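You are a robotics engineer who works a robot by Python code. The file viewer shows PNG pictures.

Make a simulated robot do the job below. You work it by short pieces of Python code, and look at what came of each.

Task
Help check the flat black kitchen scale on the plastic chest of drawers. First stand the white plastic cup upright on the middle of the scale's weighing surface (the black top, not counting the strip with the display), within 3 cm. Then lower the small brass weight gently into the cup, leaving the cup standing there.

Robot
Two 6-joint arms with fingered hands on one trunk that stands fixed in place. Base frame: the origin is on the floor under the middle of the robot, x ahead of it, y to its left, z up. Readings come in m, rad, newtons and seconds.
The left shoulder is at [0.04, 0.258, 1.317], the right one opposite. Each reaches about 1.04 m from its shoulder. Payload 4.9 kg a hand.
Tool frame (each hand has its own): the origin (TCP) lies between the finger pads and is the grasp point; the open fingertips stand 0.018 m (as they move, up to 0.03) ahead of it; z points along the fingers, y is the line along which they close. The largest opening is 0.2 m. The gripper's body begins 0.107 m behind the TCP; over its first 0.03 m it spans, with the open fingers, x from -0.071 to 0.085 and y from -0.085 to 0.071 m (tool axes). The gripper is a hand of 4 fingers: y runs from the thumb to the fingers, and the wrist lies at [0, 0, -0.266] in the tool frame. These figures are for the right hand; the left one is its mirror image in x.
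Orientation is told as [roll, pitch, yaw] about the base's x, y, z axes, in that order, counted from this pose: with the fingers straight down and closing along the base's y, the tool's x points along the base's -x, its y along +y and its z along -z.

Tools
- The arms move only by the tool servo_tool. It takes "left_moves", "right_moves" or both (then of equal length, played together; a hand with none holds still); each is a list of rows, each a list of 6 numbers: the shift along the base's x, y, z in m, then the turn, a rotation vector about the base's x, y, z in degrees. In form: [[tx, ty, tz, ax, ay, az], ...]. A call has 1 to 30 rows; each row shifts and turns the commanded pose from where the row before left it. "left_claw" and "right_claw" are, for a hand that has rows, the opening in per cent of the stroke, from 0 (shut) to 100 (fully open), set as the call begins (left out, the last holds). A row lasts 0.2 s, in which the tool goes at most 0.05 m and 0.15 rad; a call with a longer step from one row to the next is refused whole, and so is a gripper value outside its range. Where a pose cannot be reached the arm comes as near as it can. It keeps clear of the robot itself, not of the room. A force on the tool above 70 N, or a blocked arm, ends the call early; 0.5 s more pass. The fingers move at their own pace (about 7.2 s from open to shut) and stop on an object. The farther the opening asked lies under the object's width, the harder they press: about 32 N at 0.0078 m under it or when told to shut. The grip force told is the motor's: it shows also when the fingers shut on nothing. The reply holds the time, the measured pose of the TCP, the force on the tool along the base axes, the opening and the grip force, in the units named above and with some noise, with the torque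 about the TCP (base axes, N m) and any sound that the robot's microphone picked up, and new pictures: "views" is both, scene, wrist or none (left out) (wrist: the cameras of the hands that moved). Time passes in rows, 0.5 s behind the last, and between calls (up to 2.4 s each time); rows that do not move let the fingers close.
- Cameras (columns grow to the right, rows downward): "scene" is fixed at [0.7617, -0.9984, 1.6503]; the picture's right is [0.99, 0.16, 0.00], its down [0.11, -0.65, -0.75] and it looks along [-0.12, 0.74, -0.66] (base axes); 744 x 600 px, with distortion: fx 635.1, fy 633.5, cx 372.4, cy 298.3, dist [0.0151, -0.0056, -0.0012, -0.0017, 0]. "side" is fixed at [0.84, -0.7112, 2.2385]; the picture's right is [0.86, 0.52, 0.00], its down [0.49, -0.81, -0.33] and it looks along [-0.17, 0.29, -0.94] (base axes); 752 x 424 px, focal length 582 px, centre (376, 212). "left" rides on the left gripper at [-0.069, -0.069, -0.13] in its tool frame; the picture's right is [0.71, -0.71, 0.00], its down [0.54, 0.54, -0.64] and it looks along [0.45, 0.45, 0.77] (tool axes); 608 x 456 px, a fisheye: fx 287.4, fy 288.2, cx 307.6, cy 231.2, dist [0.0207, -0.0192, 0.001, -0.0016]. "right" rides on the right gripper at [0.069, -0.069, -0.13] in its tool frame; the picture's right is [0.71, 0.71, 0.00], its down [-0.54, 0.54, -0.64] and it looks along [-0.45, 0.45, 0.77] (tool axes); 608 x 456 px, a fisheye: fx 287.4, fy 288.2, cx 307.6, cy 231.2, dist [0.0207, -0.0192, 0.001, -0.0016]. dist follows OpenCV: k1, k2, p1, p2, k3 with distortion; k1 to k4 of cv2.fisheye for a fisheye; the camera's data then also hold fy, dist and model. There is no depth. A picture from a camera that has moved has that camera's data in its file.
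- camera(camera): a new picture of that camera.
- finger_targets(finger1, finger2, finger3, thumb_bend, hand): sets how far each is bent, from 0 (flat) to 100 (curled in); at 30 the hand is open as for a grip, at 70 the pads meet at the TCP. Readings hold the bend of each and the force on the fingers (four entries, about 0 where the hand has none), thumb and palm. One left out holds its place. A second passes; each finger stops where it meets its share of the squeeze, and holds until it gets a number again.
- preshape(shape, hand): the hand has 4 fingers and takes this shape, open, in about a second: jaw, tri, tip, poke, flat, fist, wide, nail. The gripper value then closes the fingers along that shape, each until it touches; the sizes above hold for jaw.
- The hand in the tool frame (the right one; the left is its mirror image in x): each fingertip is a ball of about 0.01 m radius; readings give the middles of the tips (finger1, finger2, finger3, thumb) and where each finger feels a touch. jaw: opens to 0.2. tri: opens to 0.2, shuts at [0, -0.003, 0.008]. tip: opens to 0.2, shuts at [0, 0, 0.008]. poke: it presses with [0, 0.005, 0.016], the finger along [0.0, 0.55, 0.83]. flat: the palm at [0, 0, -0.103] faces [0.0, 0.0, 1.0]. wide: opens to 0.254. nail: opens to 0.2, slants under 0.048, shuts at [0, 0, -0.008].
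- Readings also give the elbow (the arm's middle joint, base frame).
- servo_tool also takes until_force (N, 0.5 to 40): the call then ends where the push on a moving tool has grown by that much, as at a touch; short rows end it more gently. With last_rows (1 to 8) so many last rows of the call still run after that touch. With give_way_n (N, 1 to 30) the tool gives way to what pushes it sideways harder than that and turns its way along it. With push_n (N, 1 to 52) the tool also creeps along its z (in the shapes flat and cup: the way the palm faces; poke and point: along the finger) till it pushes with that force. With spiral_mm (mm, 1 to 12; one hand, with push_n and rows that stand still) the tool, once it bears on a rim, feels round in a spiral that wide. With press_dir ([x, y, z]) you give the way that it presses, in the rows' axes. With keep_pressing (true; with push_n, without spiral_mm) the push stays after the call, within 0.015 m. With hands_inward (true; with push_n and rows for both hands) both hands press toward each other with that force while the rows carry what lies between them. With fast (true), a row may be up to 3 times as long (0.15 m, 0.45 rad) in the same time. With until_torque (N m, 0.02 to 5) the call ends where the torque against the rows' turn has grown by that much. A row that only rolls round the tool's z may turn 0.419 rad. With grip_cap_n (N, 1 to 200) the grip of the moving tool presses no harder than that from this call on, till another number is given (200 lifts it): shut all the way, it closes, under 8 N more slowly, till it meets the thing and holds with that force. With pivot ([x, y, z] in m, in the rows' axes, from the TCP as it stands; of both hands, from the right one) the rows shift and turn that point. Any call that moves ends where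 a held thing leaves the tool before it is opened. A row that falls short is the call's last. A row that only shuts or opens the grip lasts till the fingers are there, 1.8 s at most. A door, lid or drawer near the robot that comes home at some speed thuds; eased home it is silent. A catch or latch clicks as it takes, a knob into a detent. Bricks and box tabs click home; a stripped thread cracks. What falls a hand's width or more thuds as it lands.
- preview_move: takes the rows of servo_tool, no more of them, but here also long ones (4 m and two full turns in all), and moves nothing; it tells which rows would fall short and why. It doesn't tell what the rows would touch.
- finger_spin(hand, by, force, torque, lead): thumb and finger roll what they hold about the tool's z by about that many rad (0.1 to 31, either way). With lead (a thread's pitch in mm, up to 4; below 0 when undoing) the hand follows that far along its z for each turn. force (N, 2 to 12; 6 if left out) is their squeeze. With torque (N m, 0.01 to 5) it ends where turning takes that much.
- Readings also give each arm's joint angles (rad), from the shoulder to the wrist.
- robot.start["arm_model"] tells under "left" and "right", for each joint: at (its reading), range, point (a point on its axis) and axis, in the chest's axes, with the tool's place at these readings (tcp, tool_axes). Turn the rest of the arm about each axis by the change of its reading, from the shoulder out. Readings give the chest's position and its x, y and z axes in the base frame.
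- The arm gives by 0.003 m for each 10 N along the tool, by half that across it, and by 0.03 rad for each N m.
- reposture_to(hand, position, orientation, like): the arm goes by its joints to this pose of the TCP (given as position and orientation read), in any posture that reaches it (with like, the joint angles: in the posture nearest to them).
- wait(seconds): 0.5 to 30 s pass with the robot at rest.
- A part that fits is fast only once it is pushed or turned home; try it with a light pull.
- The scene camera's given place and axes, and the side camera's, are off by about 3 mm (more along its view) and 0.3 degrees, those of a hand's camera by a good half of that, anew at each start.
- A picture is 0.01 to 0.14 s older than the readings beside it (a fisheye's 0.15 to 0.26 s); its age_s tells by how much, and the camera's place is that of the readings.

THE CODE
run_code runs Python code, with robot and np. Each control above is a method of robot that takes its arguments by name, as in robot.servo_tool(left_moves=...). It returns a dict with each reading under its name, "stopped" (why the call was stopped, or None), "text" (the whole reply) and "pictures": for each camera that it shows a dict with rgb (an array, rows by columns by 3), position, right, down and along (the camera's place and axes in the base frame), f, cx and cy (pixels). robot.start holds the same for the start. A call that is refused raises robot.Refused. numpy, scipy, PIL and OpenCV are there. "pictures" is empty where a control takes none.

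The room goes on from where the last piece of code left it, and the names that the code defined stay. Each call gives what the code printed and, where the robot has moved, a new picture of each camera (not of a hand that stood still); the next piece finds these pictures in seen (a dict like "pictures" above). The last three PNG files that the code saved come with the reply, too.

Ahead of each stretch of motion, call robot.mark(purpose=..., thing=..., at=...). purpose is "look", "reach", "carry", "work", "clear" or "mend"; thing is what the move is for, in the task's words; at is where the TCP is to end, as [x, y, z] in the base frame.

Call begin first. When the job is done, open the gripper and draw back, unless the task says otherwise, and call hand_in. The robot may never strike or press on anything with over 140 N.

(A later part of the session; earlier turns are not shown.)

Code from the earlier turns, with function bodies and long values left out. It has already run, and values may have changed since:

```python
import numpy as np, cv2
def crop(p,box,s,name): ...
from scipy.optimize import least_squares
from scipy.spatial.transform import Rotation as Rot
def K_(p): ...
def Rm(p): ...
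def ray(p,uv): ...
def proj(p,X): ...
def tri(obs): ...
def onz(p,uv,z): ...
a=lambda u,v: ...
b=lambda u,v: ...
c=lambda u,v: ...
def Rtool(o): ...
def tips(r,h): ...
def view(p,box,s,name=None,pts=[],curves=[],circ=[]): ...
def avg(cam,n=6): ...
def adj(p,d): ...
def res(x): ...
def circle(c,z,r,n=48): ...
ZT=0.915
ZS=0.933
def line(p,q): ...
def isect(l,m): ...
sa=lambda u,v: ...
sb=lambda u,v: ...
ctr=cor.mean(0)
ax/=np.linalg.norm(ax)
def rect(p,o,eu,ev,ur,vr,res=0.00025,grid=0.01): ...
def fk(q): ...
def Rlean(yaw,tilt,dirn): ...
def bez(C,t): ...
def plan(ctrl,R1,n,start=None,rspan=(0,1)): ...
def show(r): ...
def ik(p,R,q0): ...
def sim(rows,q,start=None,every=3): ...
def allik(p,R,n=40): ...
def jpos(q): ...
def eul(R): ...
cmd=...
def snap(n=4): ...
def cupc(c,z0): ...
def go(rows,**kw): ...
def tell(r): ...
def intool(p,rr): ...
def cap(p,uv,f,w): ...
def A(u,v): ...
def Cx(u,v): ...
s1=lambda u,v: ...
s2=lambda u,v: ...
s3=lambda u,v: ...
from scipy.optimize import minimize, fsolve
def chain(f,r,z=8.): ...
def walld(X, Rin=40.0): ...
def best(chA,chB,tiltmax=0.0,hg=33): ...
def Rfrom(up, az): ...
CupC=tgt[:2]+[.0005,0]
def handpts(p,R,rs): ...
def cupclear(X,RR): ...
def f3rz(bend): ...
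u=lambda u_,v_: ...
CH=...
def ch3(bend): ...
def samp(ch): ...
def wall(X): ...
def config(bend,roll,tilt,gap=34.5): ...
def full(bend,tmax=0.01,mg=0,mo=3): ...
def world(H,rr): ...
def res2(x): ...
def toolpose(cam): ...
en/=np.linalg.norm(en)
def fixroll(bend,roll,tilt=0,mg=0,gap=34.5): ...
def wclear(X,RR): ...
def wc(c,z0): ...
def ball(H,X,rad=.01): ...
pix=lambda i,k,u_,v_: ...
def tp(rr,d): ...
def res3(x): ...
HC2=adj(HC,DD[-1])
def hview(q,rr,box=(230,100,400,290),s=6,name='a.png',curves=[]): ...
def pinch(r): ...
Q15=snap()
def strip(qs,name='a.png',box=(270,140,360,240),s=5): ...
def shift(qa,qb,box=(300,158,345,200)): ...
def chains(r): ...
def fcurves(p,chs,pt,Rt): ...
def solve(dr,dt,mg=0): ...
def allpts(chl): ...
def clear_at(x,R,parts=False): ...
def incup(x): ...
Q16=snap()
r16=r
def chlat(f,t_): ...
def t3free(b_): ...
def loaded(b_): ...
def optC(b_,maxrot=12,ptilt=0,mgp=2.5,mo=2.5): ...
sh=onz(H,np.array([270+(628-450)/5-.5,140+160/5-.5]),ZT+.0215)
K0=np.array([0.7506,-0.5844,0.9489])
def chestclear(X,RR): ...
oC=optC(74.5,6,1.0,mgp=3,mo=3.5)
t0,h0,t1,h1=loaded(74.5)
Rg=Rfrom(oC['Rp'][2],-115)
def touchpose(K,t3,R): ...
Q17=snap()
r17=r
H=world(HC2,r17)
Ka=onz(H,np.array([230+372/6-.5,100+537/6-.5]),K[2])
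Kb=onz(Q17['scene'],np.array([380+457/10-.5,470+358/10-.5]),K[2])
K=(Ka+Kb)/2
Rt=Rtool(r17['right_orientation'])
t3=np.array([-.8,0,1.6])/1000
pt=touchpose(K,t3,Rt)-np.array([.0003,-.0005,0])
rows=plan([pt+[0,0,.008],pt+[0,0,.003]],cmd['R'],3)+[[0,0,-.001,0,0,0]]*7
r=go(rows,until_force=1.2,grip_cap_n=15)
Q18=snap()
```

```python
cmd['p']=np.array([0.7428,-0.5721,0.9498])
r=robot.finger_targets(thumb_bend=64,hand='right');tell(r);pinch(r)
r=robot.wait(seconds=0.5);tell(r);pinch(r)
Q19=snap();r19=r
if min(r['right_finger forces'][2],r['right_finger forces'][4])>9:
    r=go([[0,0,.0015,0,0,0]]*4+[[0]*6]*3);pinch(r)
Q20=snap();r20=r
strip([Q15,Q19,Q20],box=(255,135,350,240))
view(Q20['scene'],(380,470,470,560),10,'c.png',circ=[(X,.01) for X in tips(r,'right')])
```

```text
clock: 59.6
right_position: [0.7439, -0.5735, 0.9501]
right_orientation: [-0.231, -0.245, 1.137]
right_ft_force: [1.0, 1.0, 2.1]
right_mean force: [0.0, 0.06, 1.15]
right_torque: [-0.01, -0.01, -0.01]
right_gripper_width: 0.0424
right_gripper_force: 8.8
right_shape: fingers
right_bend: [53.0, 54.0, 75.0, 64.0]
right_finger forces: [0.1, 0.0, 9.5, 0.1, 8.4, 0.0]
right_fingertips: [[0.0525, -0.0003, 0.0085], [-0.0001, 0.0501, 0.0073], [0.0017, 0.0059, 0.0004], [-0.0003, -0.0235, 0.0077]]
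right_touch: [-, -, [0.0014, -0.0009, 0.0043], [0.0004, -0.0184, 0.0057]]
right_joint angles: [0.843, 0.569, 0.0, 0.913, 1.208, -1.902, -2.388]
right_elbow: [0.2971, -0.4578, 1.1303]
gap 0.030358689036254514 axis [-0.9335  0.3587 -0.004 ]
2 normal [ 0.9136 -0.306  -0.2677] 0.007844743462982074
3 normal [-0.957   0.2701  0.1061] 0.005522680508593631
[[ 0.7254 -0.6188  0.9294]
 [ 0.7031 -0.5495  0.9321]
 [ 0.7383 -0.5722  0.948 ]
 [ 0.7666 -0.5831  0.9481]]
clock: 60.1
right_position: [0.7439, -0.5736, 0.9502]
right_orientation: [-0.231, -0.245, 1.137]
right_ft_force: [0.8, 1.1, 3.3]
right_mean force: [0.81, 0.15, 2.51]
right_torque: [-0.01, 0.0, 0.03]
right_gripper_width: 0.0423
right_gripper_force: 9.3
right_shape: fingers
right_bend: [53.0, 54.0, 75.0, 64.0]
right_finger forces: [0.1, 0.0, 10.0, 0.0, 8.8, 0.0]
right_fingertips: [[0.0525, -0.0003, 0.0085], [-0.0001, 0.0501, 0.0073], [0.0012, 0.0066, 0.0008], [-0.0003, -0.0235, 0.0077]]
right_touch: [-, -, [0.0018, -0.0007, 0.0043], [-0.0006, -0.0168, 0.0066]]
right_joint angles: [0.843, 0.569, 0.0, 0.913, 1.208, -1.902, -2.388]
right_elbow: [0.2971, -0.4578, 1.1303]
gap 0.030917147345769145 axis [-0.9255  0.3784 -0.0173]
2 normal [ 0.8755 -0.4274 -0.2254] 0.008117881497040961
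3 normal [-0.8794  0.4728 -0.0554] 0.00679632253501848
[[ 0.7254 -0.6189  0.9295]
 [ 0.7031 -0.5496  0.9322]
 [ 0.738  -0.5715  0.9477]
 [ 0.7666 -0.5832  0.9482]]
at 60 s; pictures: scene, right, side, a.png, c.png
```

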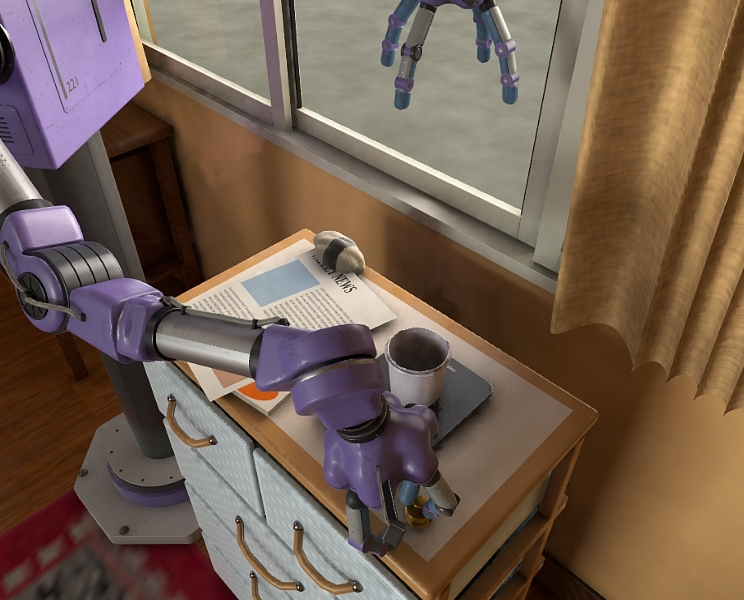

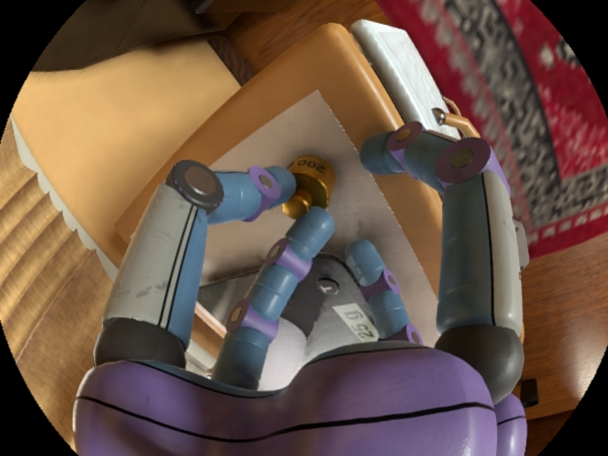

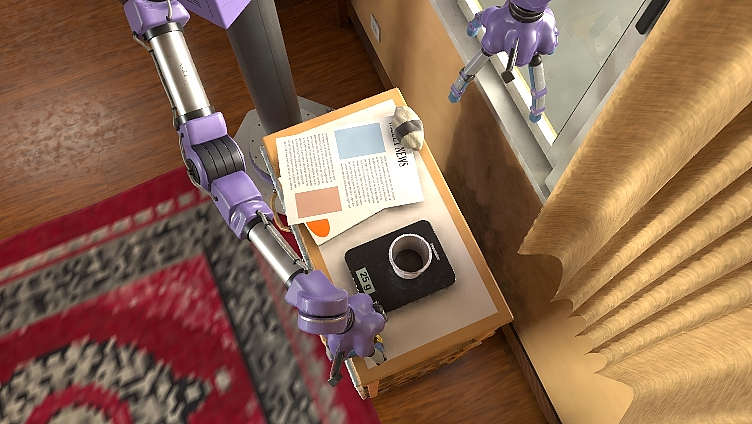

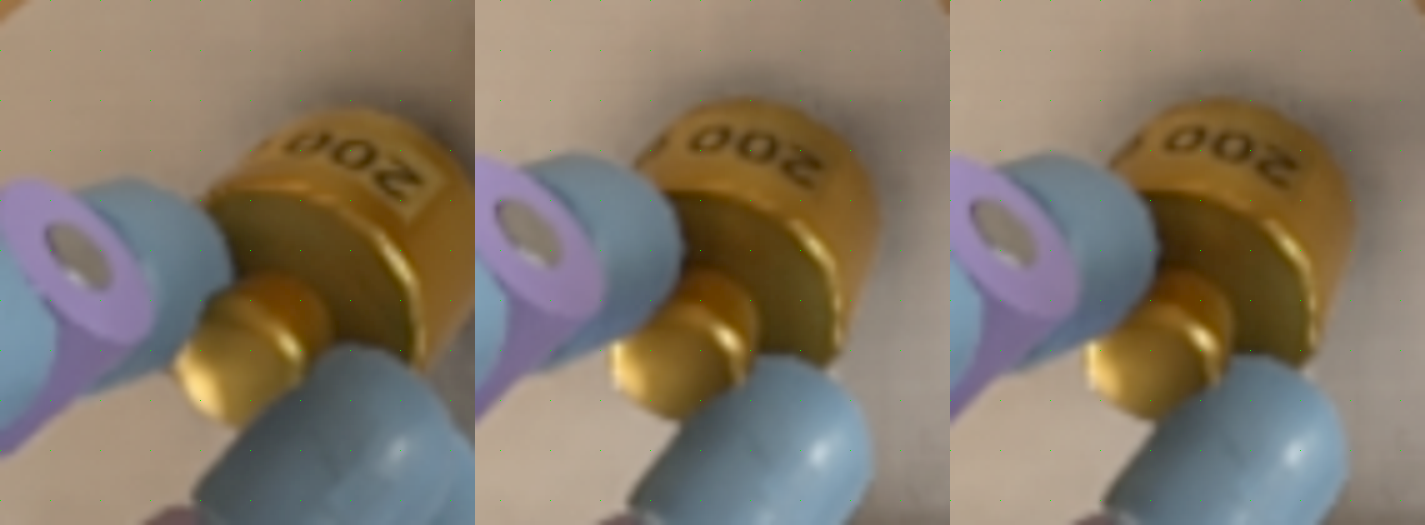

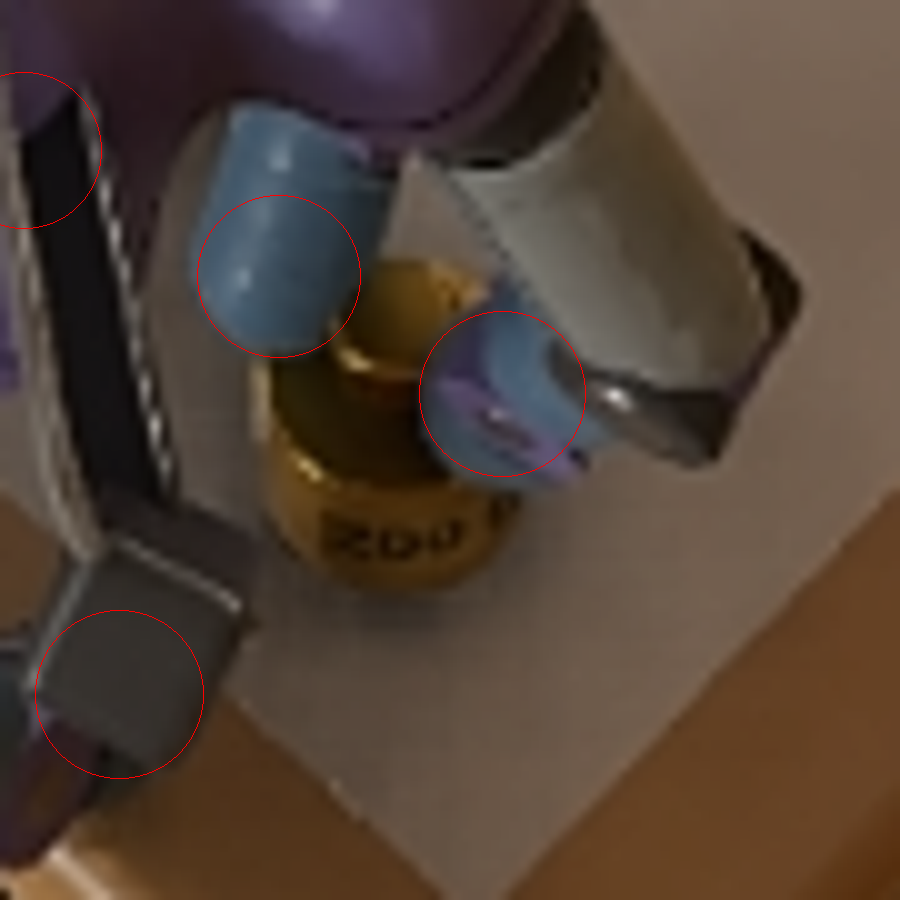

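```python
r=robot.finger_targets(thumb_bend=65.2,hand='right');tell(r);pinch(r)
Q19=snap();r19=r
if min(r['right_finger forces'][2],r['right_finger forces'][4])>9:
    r=go([[0,0,.00175,0,0,0]]*4+[[0]*6]*3);pinch(r)
Q20=snap();r20=r
strip([Q15,Q19,Q20],box=(260,140,355,245))
view(Q20['scene'],(380,470,470,560),10,'c.png',circ=[(X,.01) for X in tips(r,'right')])
```

```text
clock: 61.3
right_position: [0.7425, -0.5731, 0.9505]
right_orientation: [-0.229, -0.243, 1.137]
right_ft_force: [-1.1, 0.1, 2.2]
right_mean force: [0.31, -0.53, 3.1]
right_torque: [0.0, 0.08, -0.02]
right_gripper_width: 0.0437
right_gripper_force: 8.3
right_shape: fingers
right_bend: [53.0, 54.0, 74.0, 64.0]
right_finger forces: [0.1, 0.0, 10.6, 0.1, 5.6, 0.0]
right_fingertips: [[0.0525, -0.0003, 0.0085], [-0.0001, 0.0501, 0.0073], [0.0003, 0.0045, 0.0006], [-0.0003, -0.0271, 0.0092]]
right_touch: [-, -, [0.0022, -0.0021, 0.0082], [-0.0001, -0.0199, 0.0081]]
right_joint angles: [0.843, 0.569, 0.0, 0.913, 1.208, -1.904, -2.386]
right_elbow: [0.2964, -0.4592, 1.1331]
gap 0.032754846969570775 axis [-0.9178  0.3958  0.0312]
2 normal [ 0.7048 -0.3721 -0.604 ] 0.0102435345462394
3 normal [-0.9077  0.4116 -0.0816] 0.007286288492778746
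[[ 0.7239 -0.6185  0.9299]
 [ 0.7016 -0.5492  0.9326]
 [ 0.7387 -0.5712  0.9489]
 [ 0.7687 -0.5842  0.9478]]
at 61 s; pictures: scene, side, a.png, c.png
```

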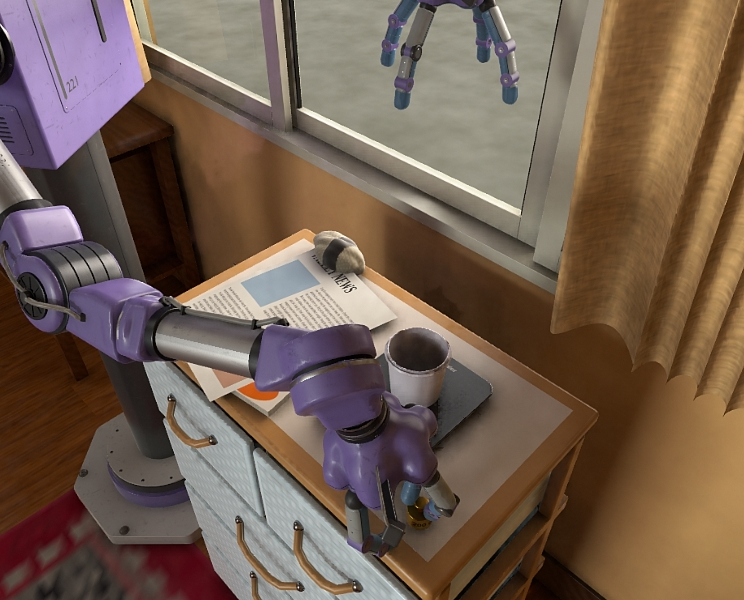

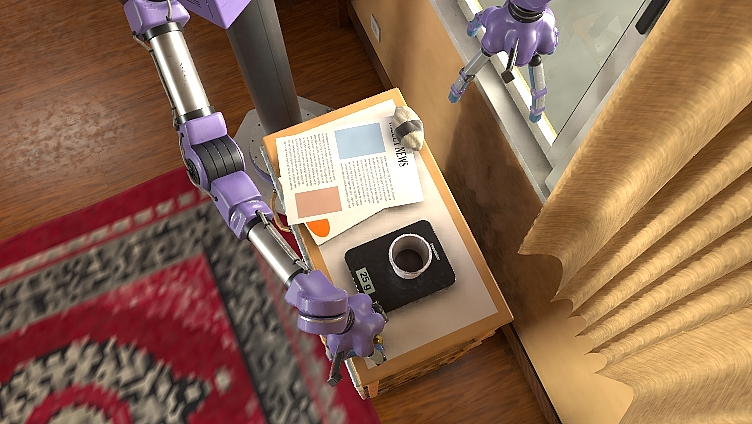

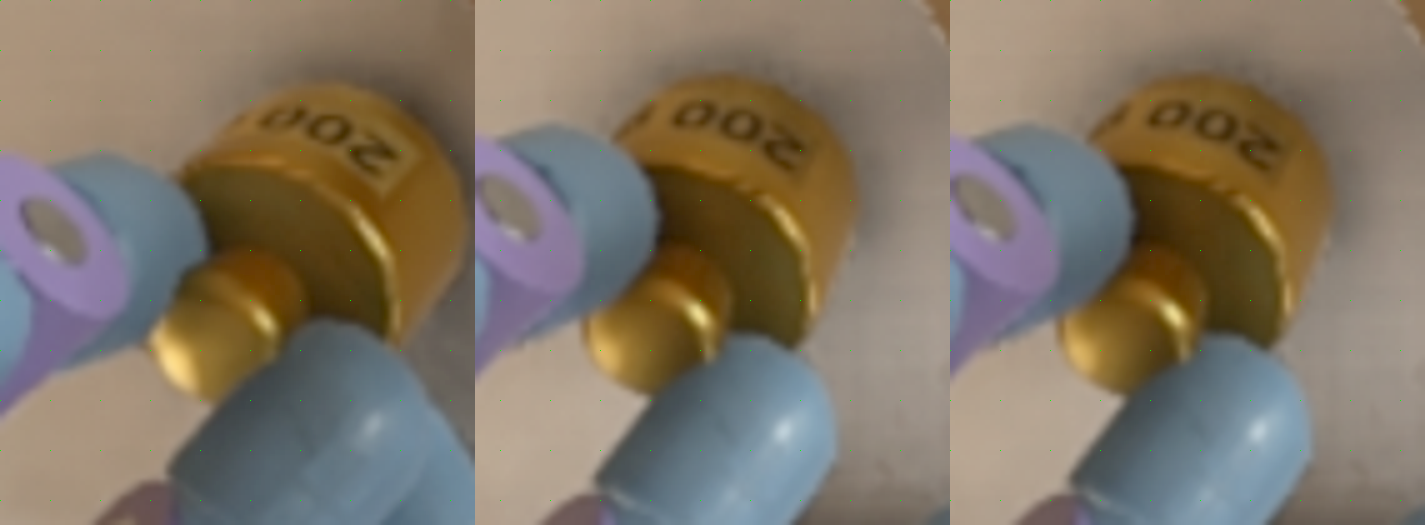

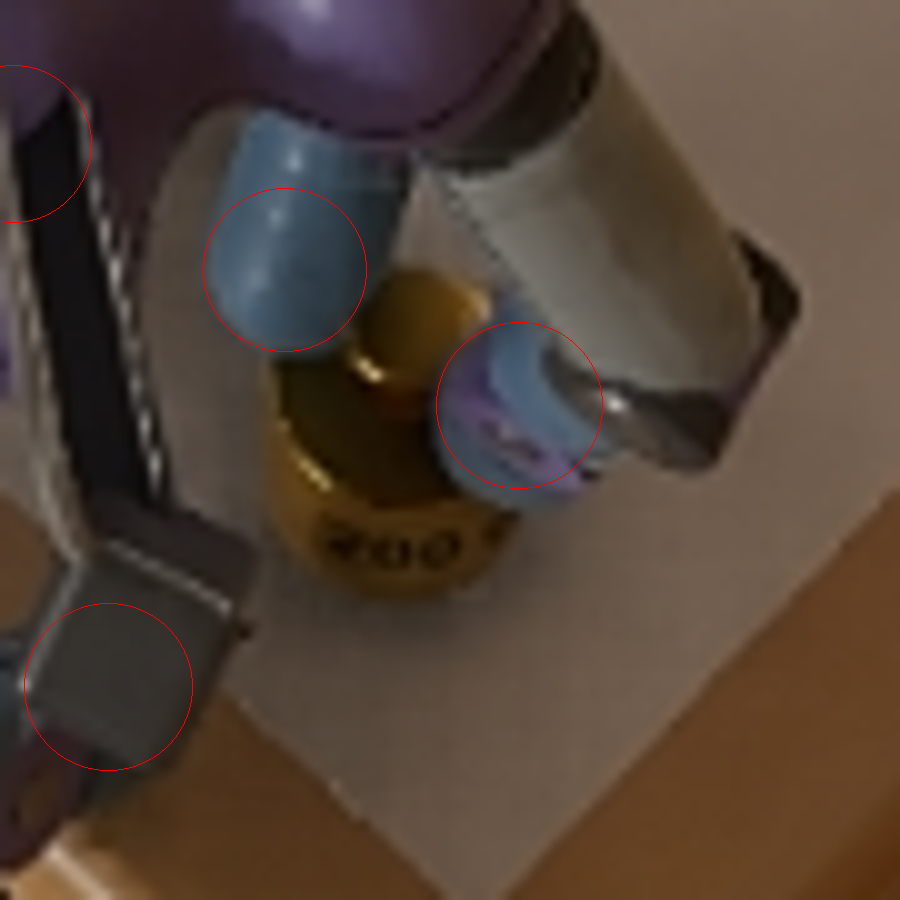

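```python
r=robot.wait(seconds=1.0);tell(r);pinch(r)
Q20=snap();r20=r
strip([Q15,Q19,Q20],box=(260,140,355,245))
view(Q20['scene'],(380,470,470,560),10,'c.png',circ=[(X,.01) for X in tips(r,'right')])
```

```text
clock: 62.3
right_position: [0.7442, -0.5735, 0.9506]
right_orientation: [-0.231, -0.243, 1.137]
right_ft_force: [0.7, -0.6, 3.9]
right_mean force: [0.28, -0.33, 3.56]
right_torque: [0.02, 0.03, 0.0]
right_gripper_width: 0.0421
right_gripper_force: 13.9
right_shape: fingers
right_bend: [53.0, 54.0, 75.0, 65.0]
right_finger forces: [0.0, 0.0, 16.9, 0.1, 10.9, 0.0]
right_fingertips: [[0.0525, -0.0003, 0.0085], [-0.0001, 0.0501, 0.0073], [-0.0002, 0.0058, 0.0003], [-0.0001, -0.0239, 0.0085]]
right_touch: [-, -, [0.0012, -0.0003, 0.0056], [-0.0001, -0.0172, 0.0057]]
right_joint angles: [0.845, 0.569, 0.0, 0.911, 1.208, -1.904, -2.388]
right_elbow: [0.2971, -0.4561, 1.1315]
gap 0.03081136154083425 axis [-0.9093  0.4145  0.038 ]
2 normal [ 0.768  -0.4167 -0.4864] 0.00820121942152507
3 normal [-0.9117  0.3788  0.1593] 0.0072615425358528345
[[ 0.7256 -0.6189  0.93  ]
 [ 0.7034 -0.5496  0.9326]
 [ 0.7394 -0.5706  0.9491]
 [ 0.7674 -0.5834  0.9479]]
at 62 s; pictures: scene, side, a.png, c.png
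```

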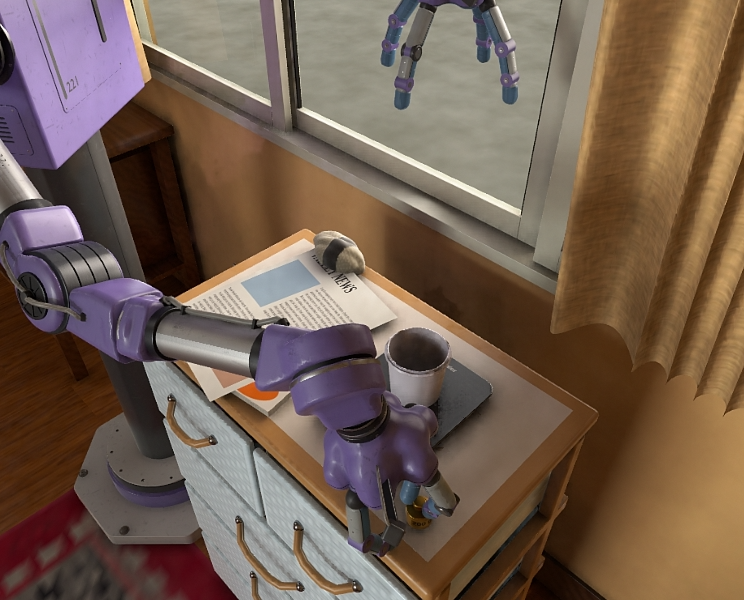

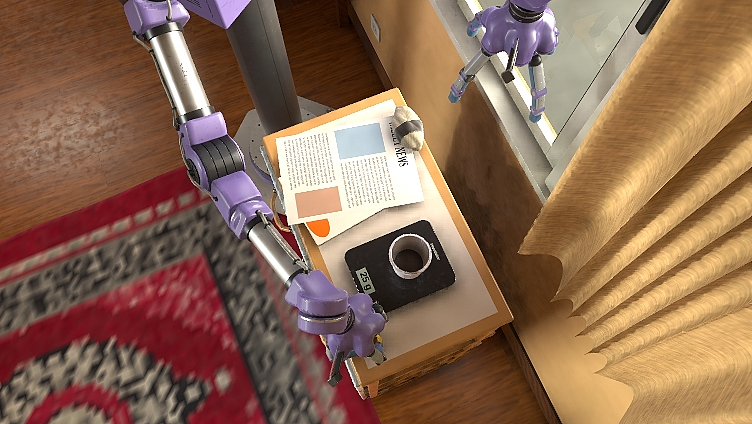

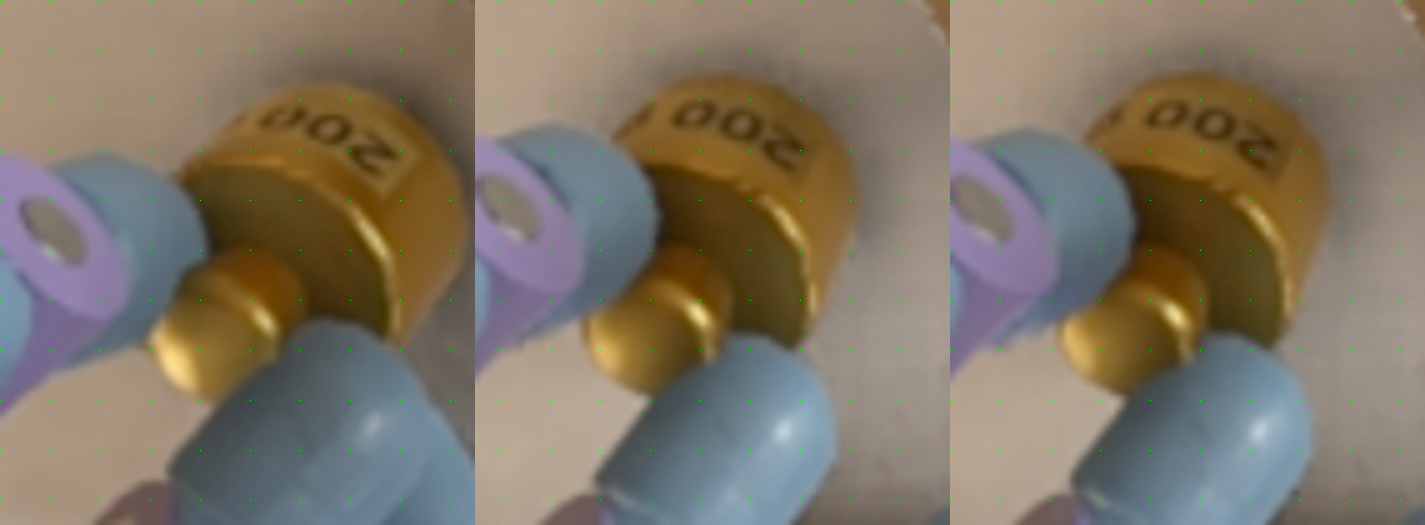

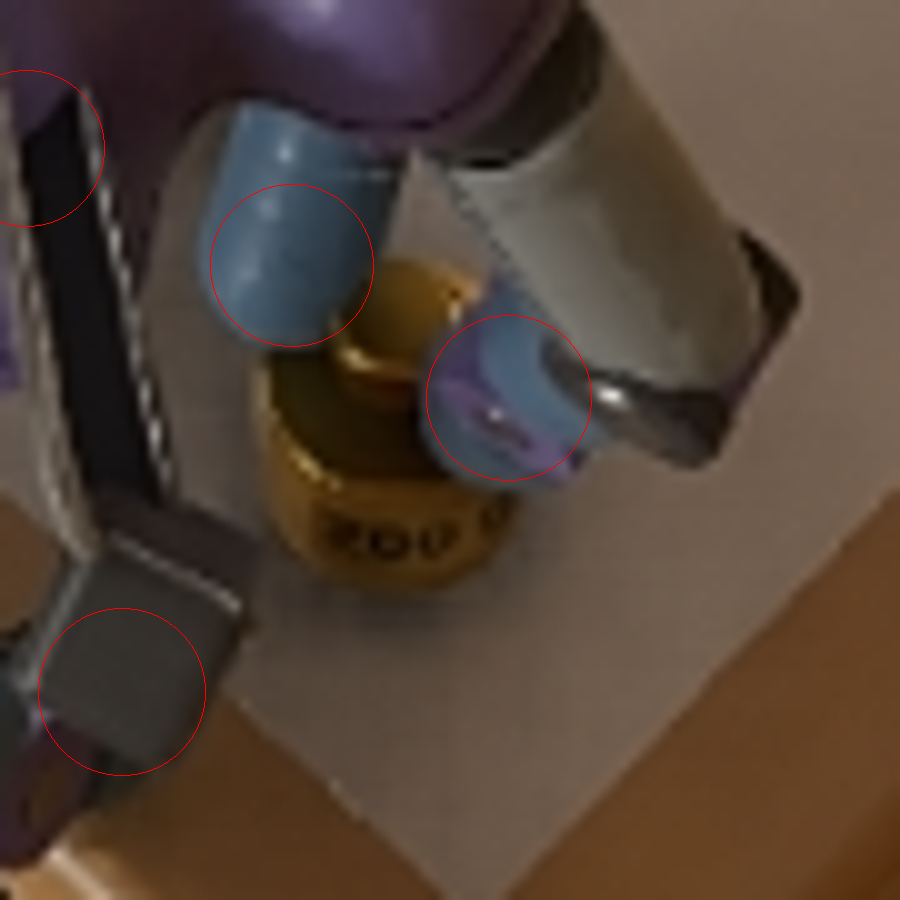

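```python
r=go([[0,0,.00175,0,0,0]]*4+[[0]*6]*4);pinch(r)
Q21=snap();r21=r
strip([Q15,Q20,Q21],box=(260,140,355,245))
view(Q21['scene'],(380,470,470,560),10,'c.png',circ=[(X,.01) for X in tips(r,'right')])
```

```text
clock: 64.0
right_position: [0.7417, -0.5724, 0.9555]
right_orientation: [-0.229, -0.243, 1.137]
right_ft_force: [0.3, 0.8, -1.4]
right_mean force: [0.15, 0.07, -2.24]
right_torque: [-0.04, 0.01, 0.0]
right_gripper_width: 0.0419
right_gripper_force: 9.4
right_shape: fingers
right_bend: [53.0, 54.0, 73.0, 65.0]
right_finger forces: [0.1, 0.0, 9.4, 0.0, 9.8, 0.1]
right_fingertips: [[0.0525, -0.0003, 0.0085], [-0.0001, 0.0501, 0.0073], [-0.0033, 0.0066, 0.0021], [-0.0008, -0.0228, 0.0079]]
right_touch: [-, -, [-0.0032, 0.0001, 0.0038], [-0.0013, -0.0157, 0.009]]
right_joint angles: [0.846, 0.571, 0.0, 0.918, 1.215, -1.918, -2.375]
right_elbow: [0.2972, -0.4589, 1.1333]
right joints allow a turn about the tool's z of: [5.236, -0.524]
cmd [ 0.7428 -0.5721  0.9568]
gap 0.030070749907509794 axis [-0.8663  0.4993 -0.0131]
2 normal [ 0.9036 -0.4274 -0.0296] 0.006719374970932937
3 normal [-0.7737  0.5314 -0.3449] 0.007202083032012338
[[ 0.7231 -0.6178  0.9349]
 [ 0.7008 -0.5485  0.9376]
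 [ 0.738  -0.5662  0.9529]
 [ 0.7641 -0.5812  0.9532]]
at 64 s; pictures: scene, right, side, a.png, c.png
```

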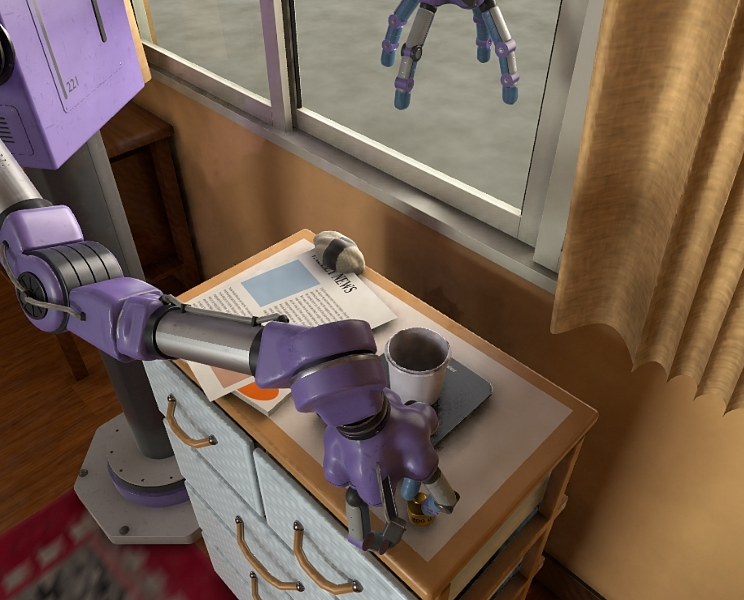

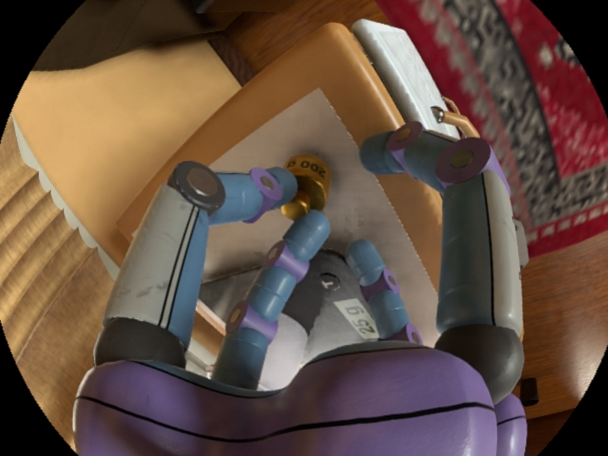

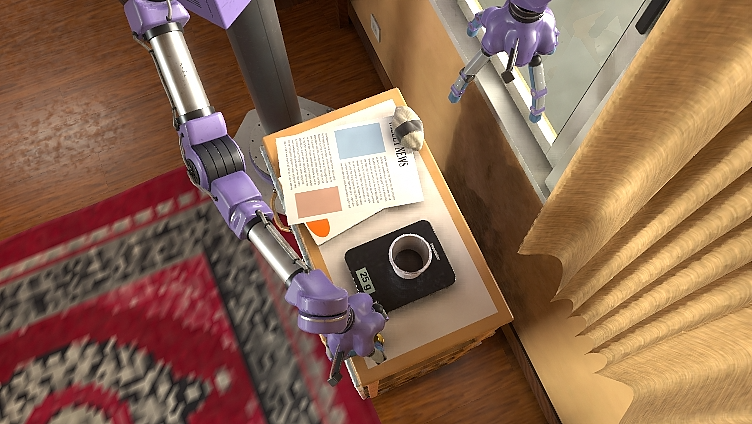

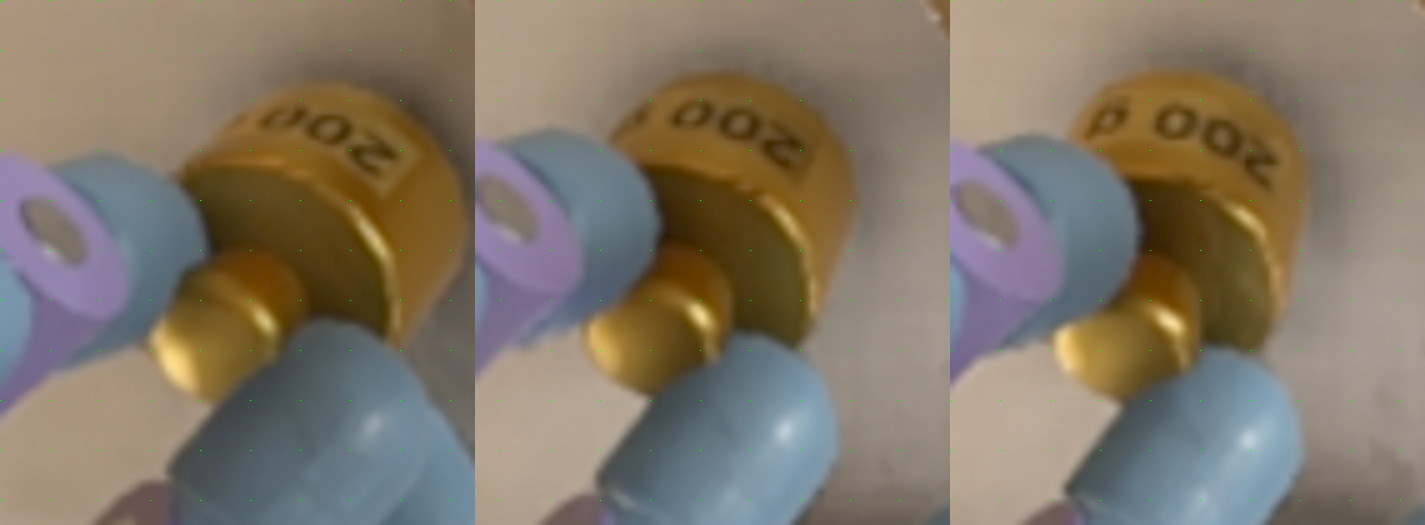

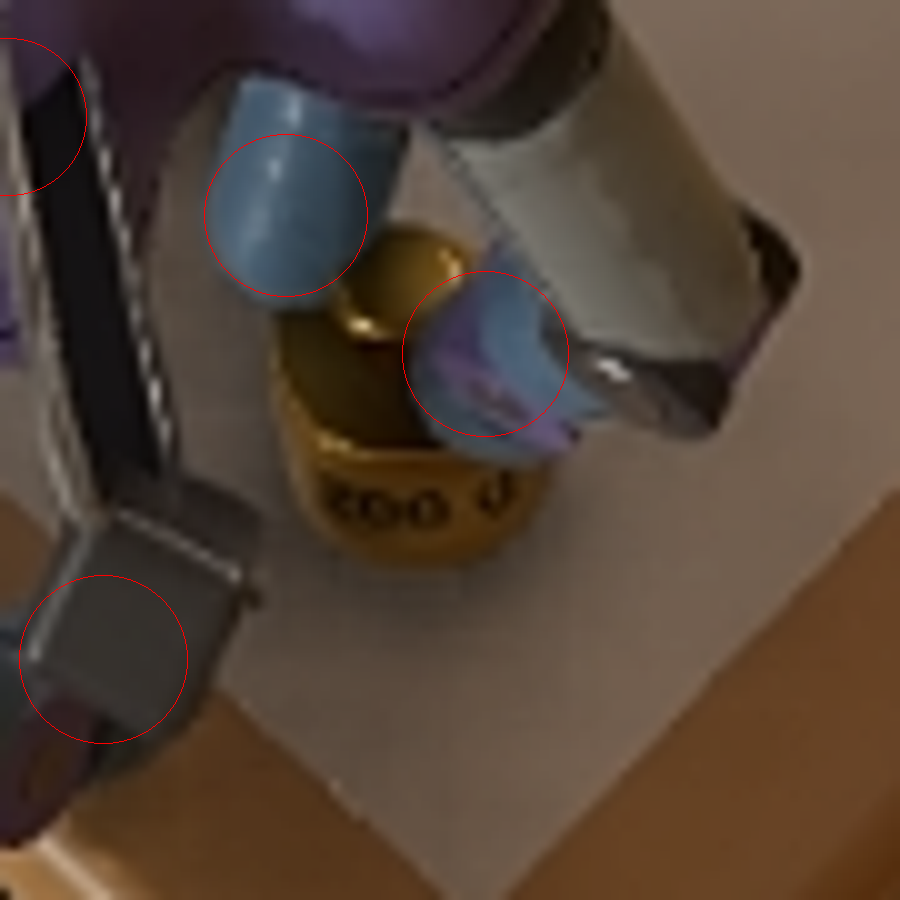

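```python
r=robot.wait(seconds=2.0);tell(r);pinch(r)
Q22=snap();r22=r;print(shift(Q21,Q22,(292,156,330,205)))
strip([Q20,Q21,Q22],box=(260,140,355,245))
view(Q22['scene'],(380,470,470,560),10,'c.png',circ=[(X,.01) for X in tips(r,'right')])
```

```text
clock: 66.0
right_position: [0.7418, -0.5724, 0.9559]
right_orientation: [-0.229, -0.243, 1.137]
right_ft_force: [1.0, 0.4, -1.7]
right_mean force: [0.1, 0.06, -2.34]
right_torque: [0.01, 0.04, 0.02]
right_gripper_width: 0.0419
right_gripper_force: 9.8
right_shape: fingers
right_bend: [53.0, 54.0, 73.0, 65.0]
right_finger forces: [0.1, 0.0, 9.4, 0.0, 9.8, 0.0]
right_fingertips: [[0.0525, -0.0003, 0.0085], [-0.0001, 0.0501, 0.0073], [-0.0033, 0.0066, 0.0021], [-0.0008, -0.0228, 0.0079]]
right_touch: [-, -, [-0.0032, 0.0008, 0.0037], [-0.0008, -0.0157, 0.0077]]
right_joint angles: [0.848, 0.571, 0.0, 0.92, 1.215, -1.918, -2.375]
right_elbow: [0.2984, -0.4577, 1.1331]
gap 0.030070749907509794 axis [-0.8663  0.4993 -0.0131]
2 normal [ 0.9038 -0.4258 -0.043 ] 0.006017474553332154
3 normal [-0.869   0.4554 -0.1936] 0.0071028163428319075
[[ 0.7232 -0.6178  0.9353]
 [ 0.7009 -0.5485  0.938 ]
 [ 0.7381 -0.5662  0.9533]
 [ 0.7642 -0.5812  0.9536]]
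(array([0., 0.]), 0.998)
at 66 s; pictures: scene, side, a.png, c.png
```

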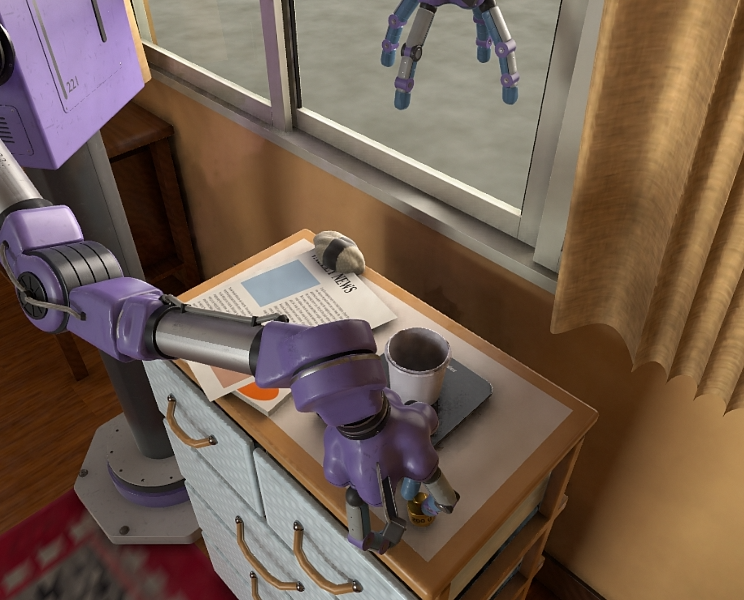

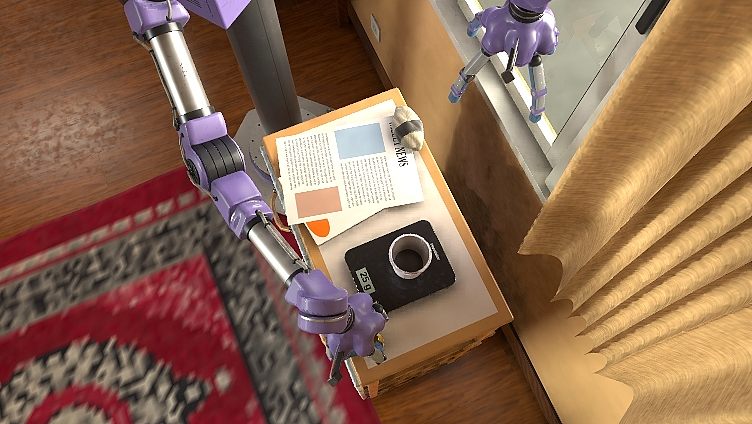

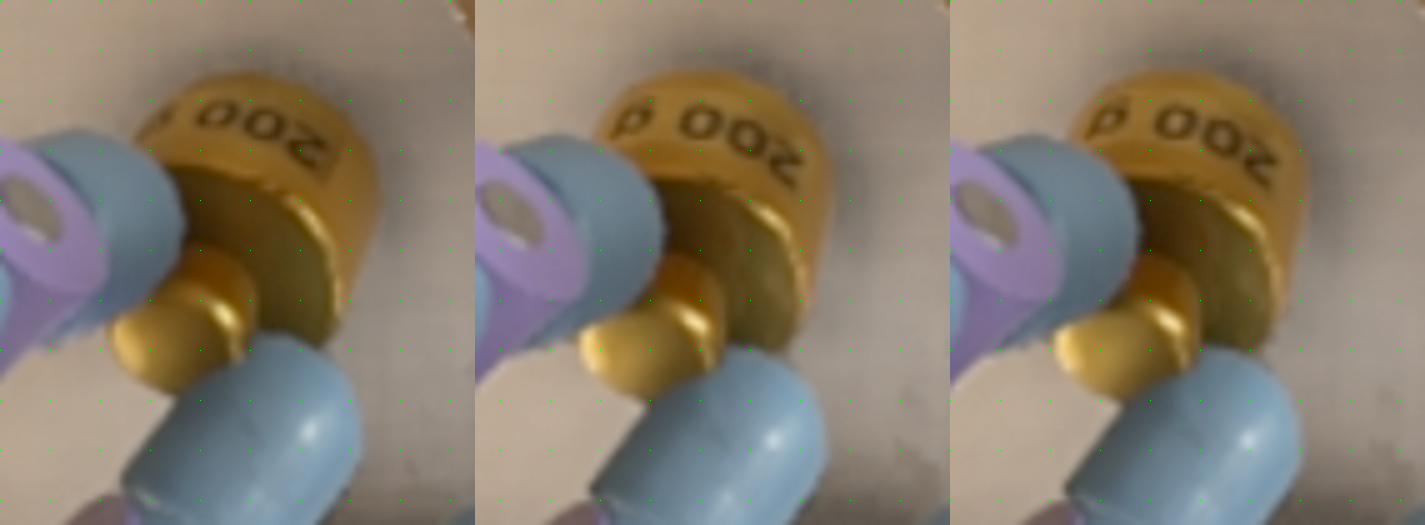

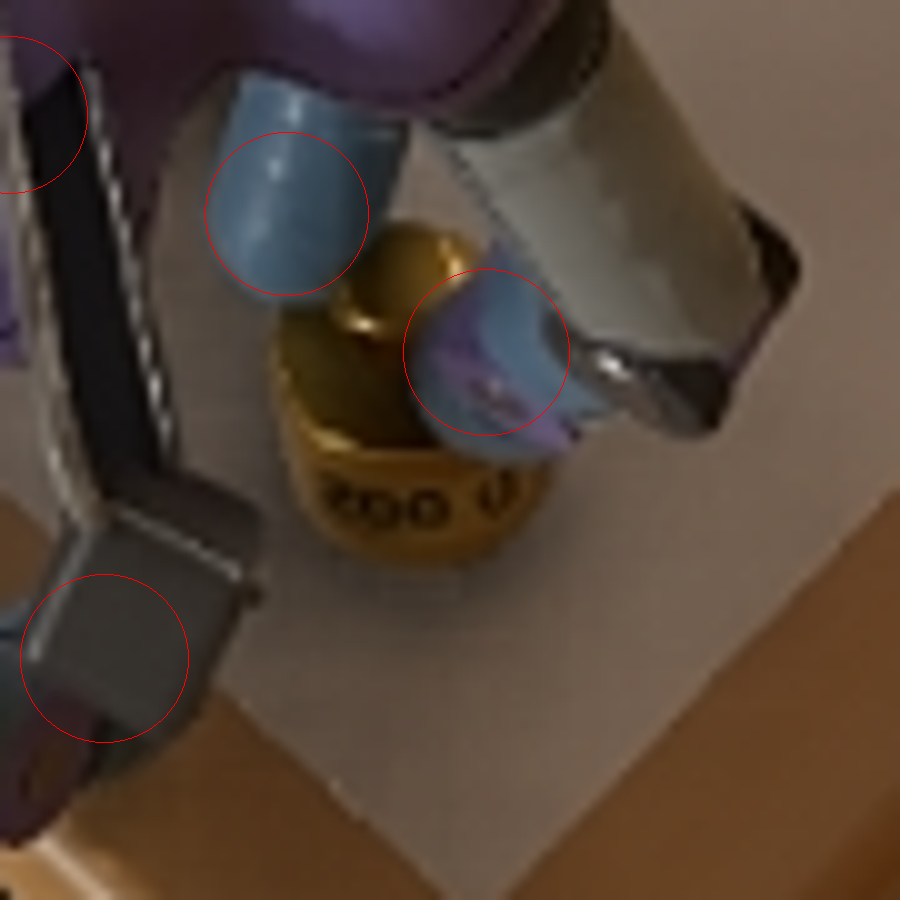

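```python
Rt=Rtool(r22['right_orientation']);pt=np.array(r22['right_position']);chs=chains(r22);mt=(chs[2][-1]+chs[3][-1])/2
H=world(HC2,r22);H['rgb']=Q22['right']['rgb'];Sc=Q22['scene']
hp=lambda L:np.array([[260+(u_-950)/5-.5,140+v_/5-.5] for u_,v_ in L]);sp=lambda L:np.array([[380+u_/10-.5,470+v_/10-.5] for u_,v_ in L])
data=[(H,.0005,.0162,hp([(1100,92),(1140,74),(1185,72),(1230,85),(1275,118),(1303,170)])),(H,.0215,.016,hp([(1150,178),(1190,182),(1235,208),(1260,240),(1275,290)])),(H,.034,.0082,hp([(1056,350),(1075,380),(1120,399),(1160,390),(1185,345),(1170,318)])),
(Sc,.0005,.0162,sp([(320,530),(370,560),(420,568),(480,555),(530,515)])),(Sc,.0215,.016,sp([(280,375),(318,433),(370,452),(420,456)])),(Sc,.034,.0082,sp([(350,250),(405,222),(460,240),(345,310),(380,332)]))]
tt2=np.linspace(0,2*np.pi,360)
def wcirc(x,h,rad): return Rot.from_rotvec([x[3],x[4],0]).apply(np.c_[rad*np.cos(tt2),rad*np.sin(tt2),np.full(360,h-.0325)])+x[:3]
mw=Rt@mt/1000+pt
def fw(x): return np.concatenate([np.linalg.norm(proj(p,wcirc(x,h,rad))[None]+(x[5:7] if p is Sc else 0)-uv[:,None],axis=2).min(1) for p,h,rad,uv in data]+[(x[:3]-mw)/.002,x[5:7]/1.5])
sw=least_squares(fw,np.r_[mw,-.1,-.1,0,0],x_scale=[.001]*3+[.05]*2+[1,1],diff_step=None)
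axw=Rot.from_rotvec([sw.x[3],sw.x[4],0]).apply([0,0,1]);print((sw.x[:3]-mw)*1000,axw,np.degrees(np.arccos(axw[2])),sw.cost)
view(H,(260,140,355,245),8,'a.png',curves=[wcirc(sw.x,h,rad) for _,h,rad,_ in data[:3]])
WT=(np.vstack([wcirc(sw.x,h,.0165)[::20] for h in (0,.022)])-pt)@Rt*1000   # weight's outline in the tool frame
PA,RA=allpts(chs);npf=len(RA)//4
def cons(x,mo=3):
    R=Rot.from_rotvec(np.radians([x[3],x[4],0])).as_matrix()@Rt;X=(PA-mt)@R.T+x[:3];Wb=(WT-mt)@R.T+x[:3];i=2*npf
    return np.concatenate([wall(X[:i])-RA[:i]-mo,X[:i,2]-RA[:i]-mo,walld(X[i:],40.2)-RA[i:],walld(Wb)-3]),R,Wb
for mr in [.01,5,10]:
    s=minimize(lambda x:x[2],[0,0,70,0,0],constraints={'type':'ineq','fun':lambda x:np.r_[cons(x)[0],mr**2-x[3]**2-x[4]**2]},method='SLSQP',options={'maxiter':200})
    c_,R,Wb=cons(s.x);X=(PA-mt)@R.T+s.x[:3]
    print(mr,s.x.round(1),c_.min().round(2),'fall',(Wb[:,2].min()-4).round(1),'wtilt',np.degrees(np.arccos((R@Rt.T@axw)[2])).round(1),(wall(X)-RA).reshape(4,-1).min(1).round(1),walld(Wb).min().round(1))
```

```text
[ 0.7857  0.1441 -0.5917] [-0.1394  0.0866  0.9864] 9.44790523201719 3.329886723235348
0.01 [-7.1 -4.5 52.4 -0.  -0. ] -0.0 fall 13.0 wtilt 9.5 [10.3 11.2  0.5  0.5] 10.6
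5 [-3.6 -5.1 51.6 -0.2 -5. ] -0.0 fall 11.6 wtilt 14.0 [8.3 6.7 0.4 0.5] 9.3
10 [-0.6 -3.4 51.2  2.4 -9.7] -0.0 fall 10.8 wtilt 17.9 [4.  3.7 0.4 0.5] 7.9
at 66 s; pictures: a.png
```

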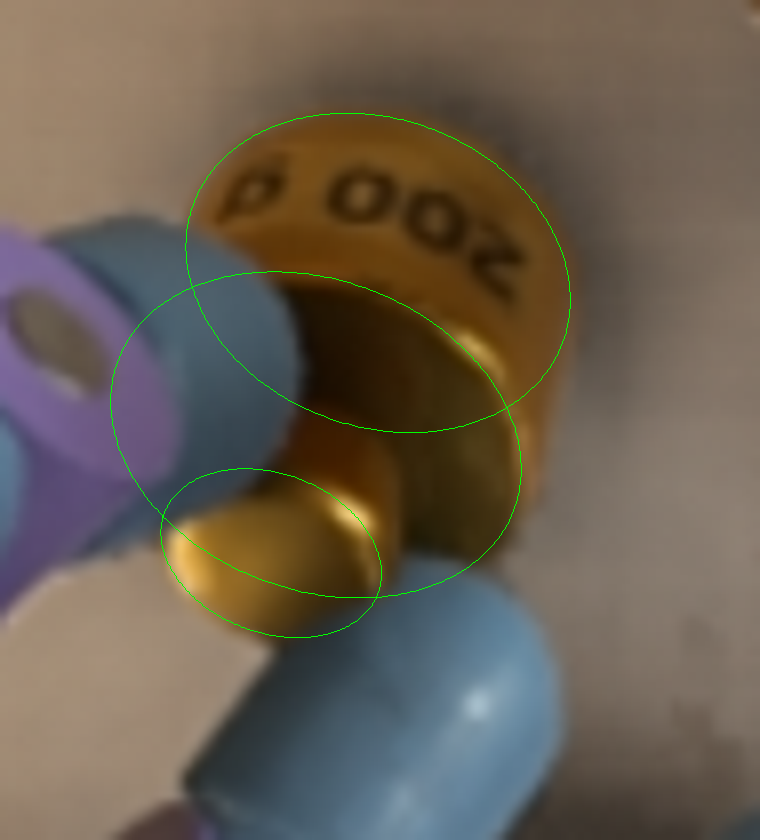

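```python
Rh=Rt.copy()
def clear_at(x,parts=False):
    X=(PA-mt)@Rh.T+x;d=np.minimum(wall(X)-RA,X[:,2]-RA);wb=(WT-mt)@Rh.T+x;wb=np.vstack([wb,(wb[:18]+wb[18:])/2])
    return np.r_[d.reshape(4,-1).min(1),wall(wb).min()] if parts else np.r_[d,wall(wb)]
for z in [135,125,115,105,95,85,75,65,60,56,53]:
    s=minimize(lambda v:-v[2],[-4,-6,0],constraints={'type':'ineq','fun':lambda v:clear_at(np.r_[v[:2],z])-v[2]},method='SLSQP')
    print(z,s.x.round(1),clear_at(np.r_[s.x[:2],z],True).round(1))
def incup(x): return np.r_[CupC,ZS]+(np.array(x,float)-Rh@mt)/1000
over=incup([-11,-5,136]);p0=cmd['p'].copy();mid=p0+(over-p0)*[.2,.2,.45]
rowsA=plan([p0+[0,0,.028],mid],cmd['R'],12)
rowsB=plan([mid+(mid-p0-[0,0,.028])*.5+[0,0,.02],over+[0,-.09,.008],over],cmd['R'],24,start={'p':mid,'R':cmd['R']})
p=p0.copy()
for i,w in enumerate(rowsA+rowsB):
    p=p+w[:3];X=np.vstack([PA,WT])/1000@Rh.T+p;RR=np.r_[RA,np.zeros(len(WT))]/1000
    if i%2: print(i,p,round(np.linalg.norm(w[:3])*5,3),chestclear(X,RR)[:2].round(),(cupclear(X,RR).min()*1000).round())
print(robot.preview_move(right_moves=[list(map(float,np.r_[d_,0,0,0])) for d_ in (mid-p0,over-mid,incup([-7,-4.5,52])-over)])['text']);print(ik(over,Rh,r['right_joint angles']))
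```

```text
135 [-6.1 -3.9 26. ] [26. 29. 45. 48. 26.]
125 [-8.7 -4.8 18.2] [18.2 21.2 34.9 39.6 18.2]
115 [-12.   -5.9  12.9] [12.9 15.4 24.5 31.4 12.9]
105 [-13.1  -7.4  10.1] [10.1 10.9 15.3 23.3 10.1]
95 [-12.3  -6.8   8.7] [ 8.7  8.7  8.7 18.4 10.2]
85 [-8.3 -5.1  8.6] [ 8.6  8.6  8.6 15.1 12.8]
75 [-7.1 -5.2  8.9] [ 8.9  8.9  8.9 10.4 12.1]
65 [-4.9 -4.7  5.8] [ 8.2  8.   5.8  5.8 12.1]
60 [-5.6 -4.4  3.6] [ 8.7  9.1  3.6  3.6 11.9]
56 [-6.1 -4.3  2. ] [ 9.3 10.   2.   2.  11.5]
53 [-6.6 -4.3  0.7] [ 9.9 10.8  0.7  0.7 11.2]
1 [ 0.7428 -0.5719  0.9613] 0.017 [8. 9.] 90.0
3 [ 0.7422 -0.5689  0.973 ] 0.034 [20. 16.] 88.0
5 [ 0.7405 -0.5603  0.9871] 0.043 [34. 27.] 84.0
7 [ 0.7382 -0.5487  0.9987] 0.04 [46. 33.] 77.0
9 [ 0.7363 -0.539   1.006 ] 0.026 [53. 37.] 72.0
11 [ 0.7356 -0.5354  1.0084] 0.006 [56. 38.] 69.0
13 [ 0.7353 -0.5339  1.0109] 0.011 [58. 41.] 69.0
15 [ 0.7339 -0.5292  1.0181] 0.025 [65. 47.] 67.0
17 [ 0.731  -0.521   1.0287] 0.037 [76. 58.] 62.0
19 [ 0.7265 -0.5088  1.0409] 0.047 [88. 70.] 53.0
21 [ 0.721  -0.4925  1.0527] 0.054 [100.  82.] 44.0
23 [ 0.7158 -0.473   1.0622] 0.056 [109.  91.] 32.0
25 [ 0.7117 -0.4519  1.0684] 0.055 [116.  98.] 18.0
27 [ 0.709  -0.4315  1.0716] 0.051 [119. 101.] 17.0
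29 [ 0.7076 -0.4137  1.0725] 0.042 [120. 102.] 18.0
31 [ 0.707  -0.4     1.0722] 0.031 [119. 101.] 21.0
33 [ 0.7069 -0.3914  1.0717] 0.018 [119. 101.] 24.0
35 [ 0.7069 -0.3884  1.0714] 0.004 [119. 101.] 25.0
every row is in reach
right fingertips at the last pose, as now bent (base frame): [[0.693, -0.434, 0.966], [0.671, -0.365, 0.968], [0.707, -0.383, 0.984], [0.734, -0.398, 0.984]]
(array([ 0.7628,  0.383 ,  0.    ,  1.5047,  1.5383, -2.5694, -1.6004]), np.float64(6.974703174262853e-11))
at 66 s; pictures: scene, side
```

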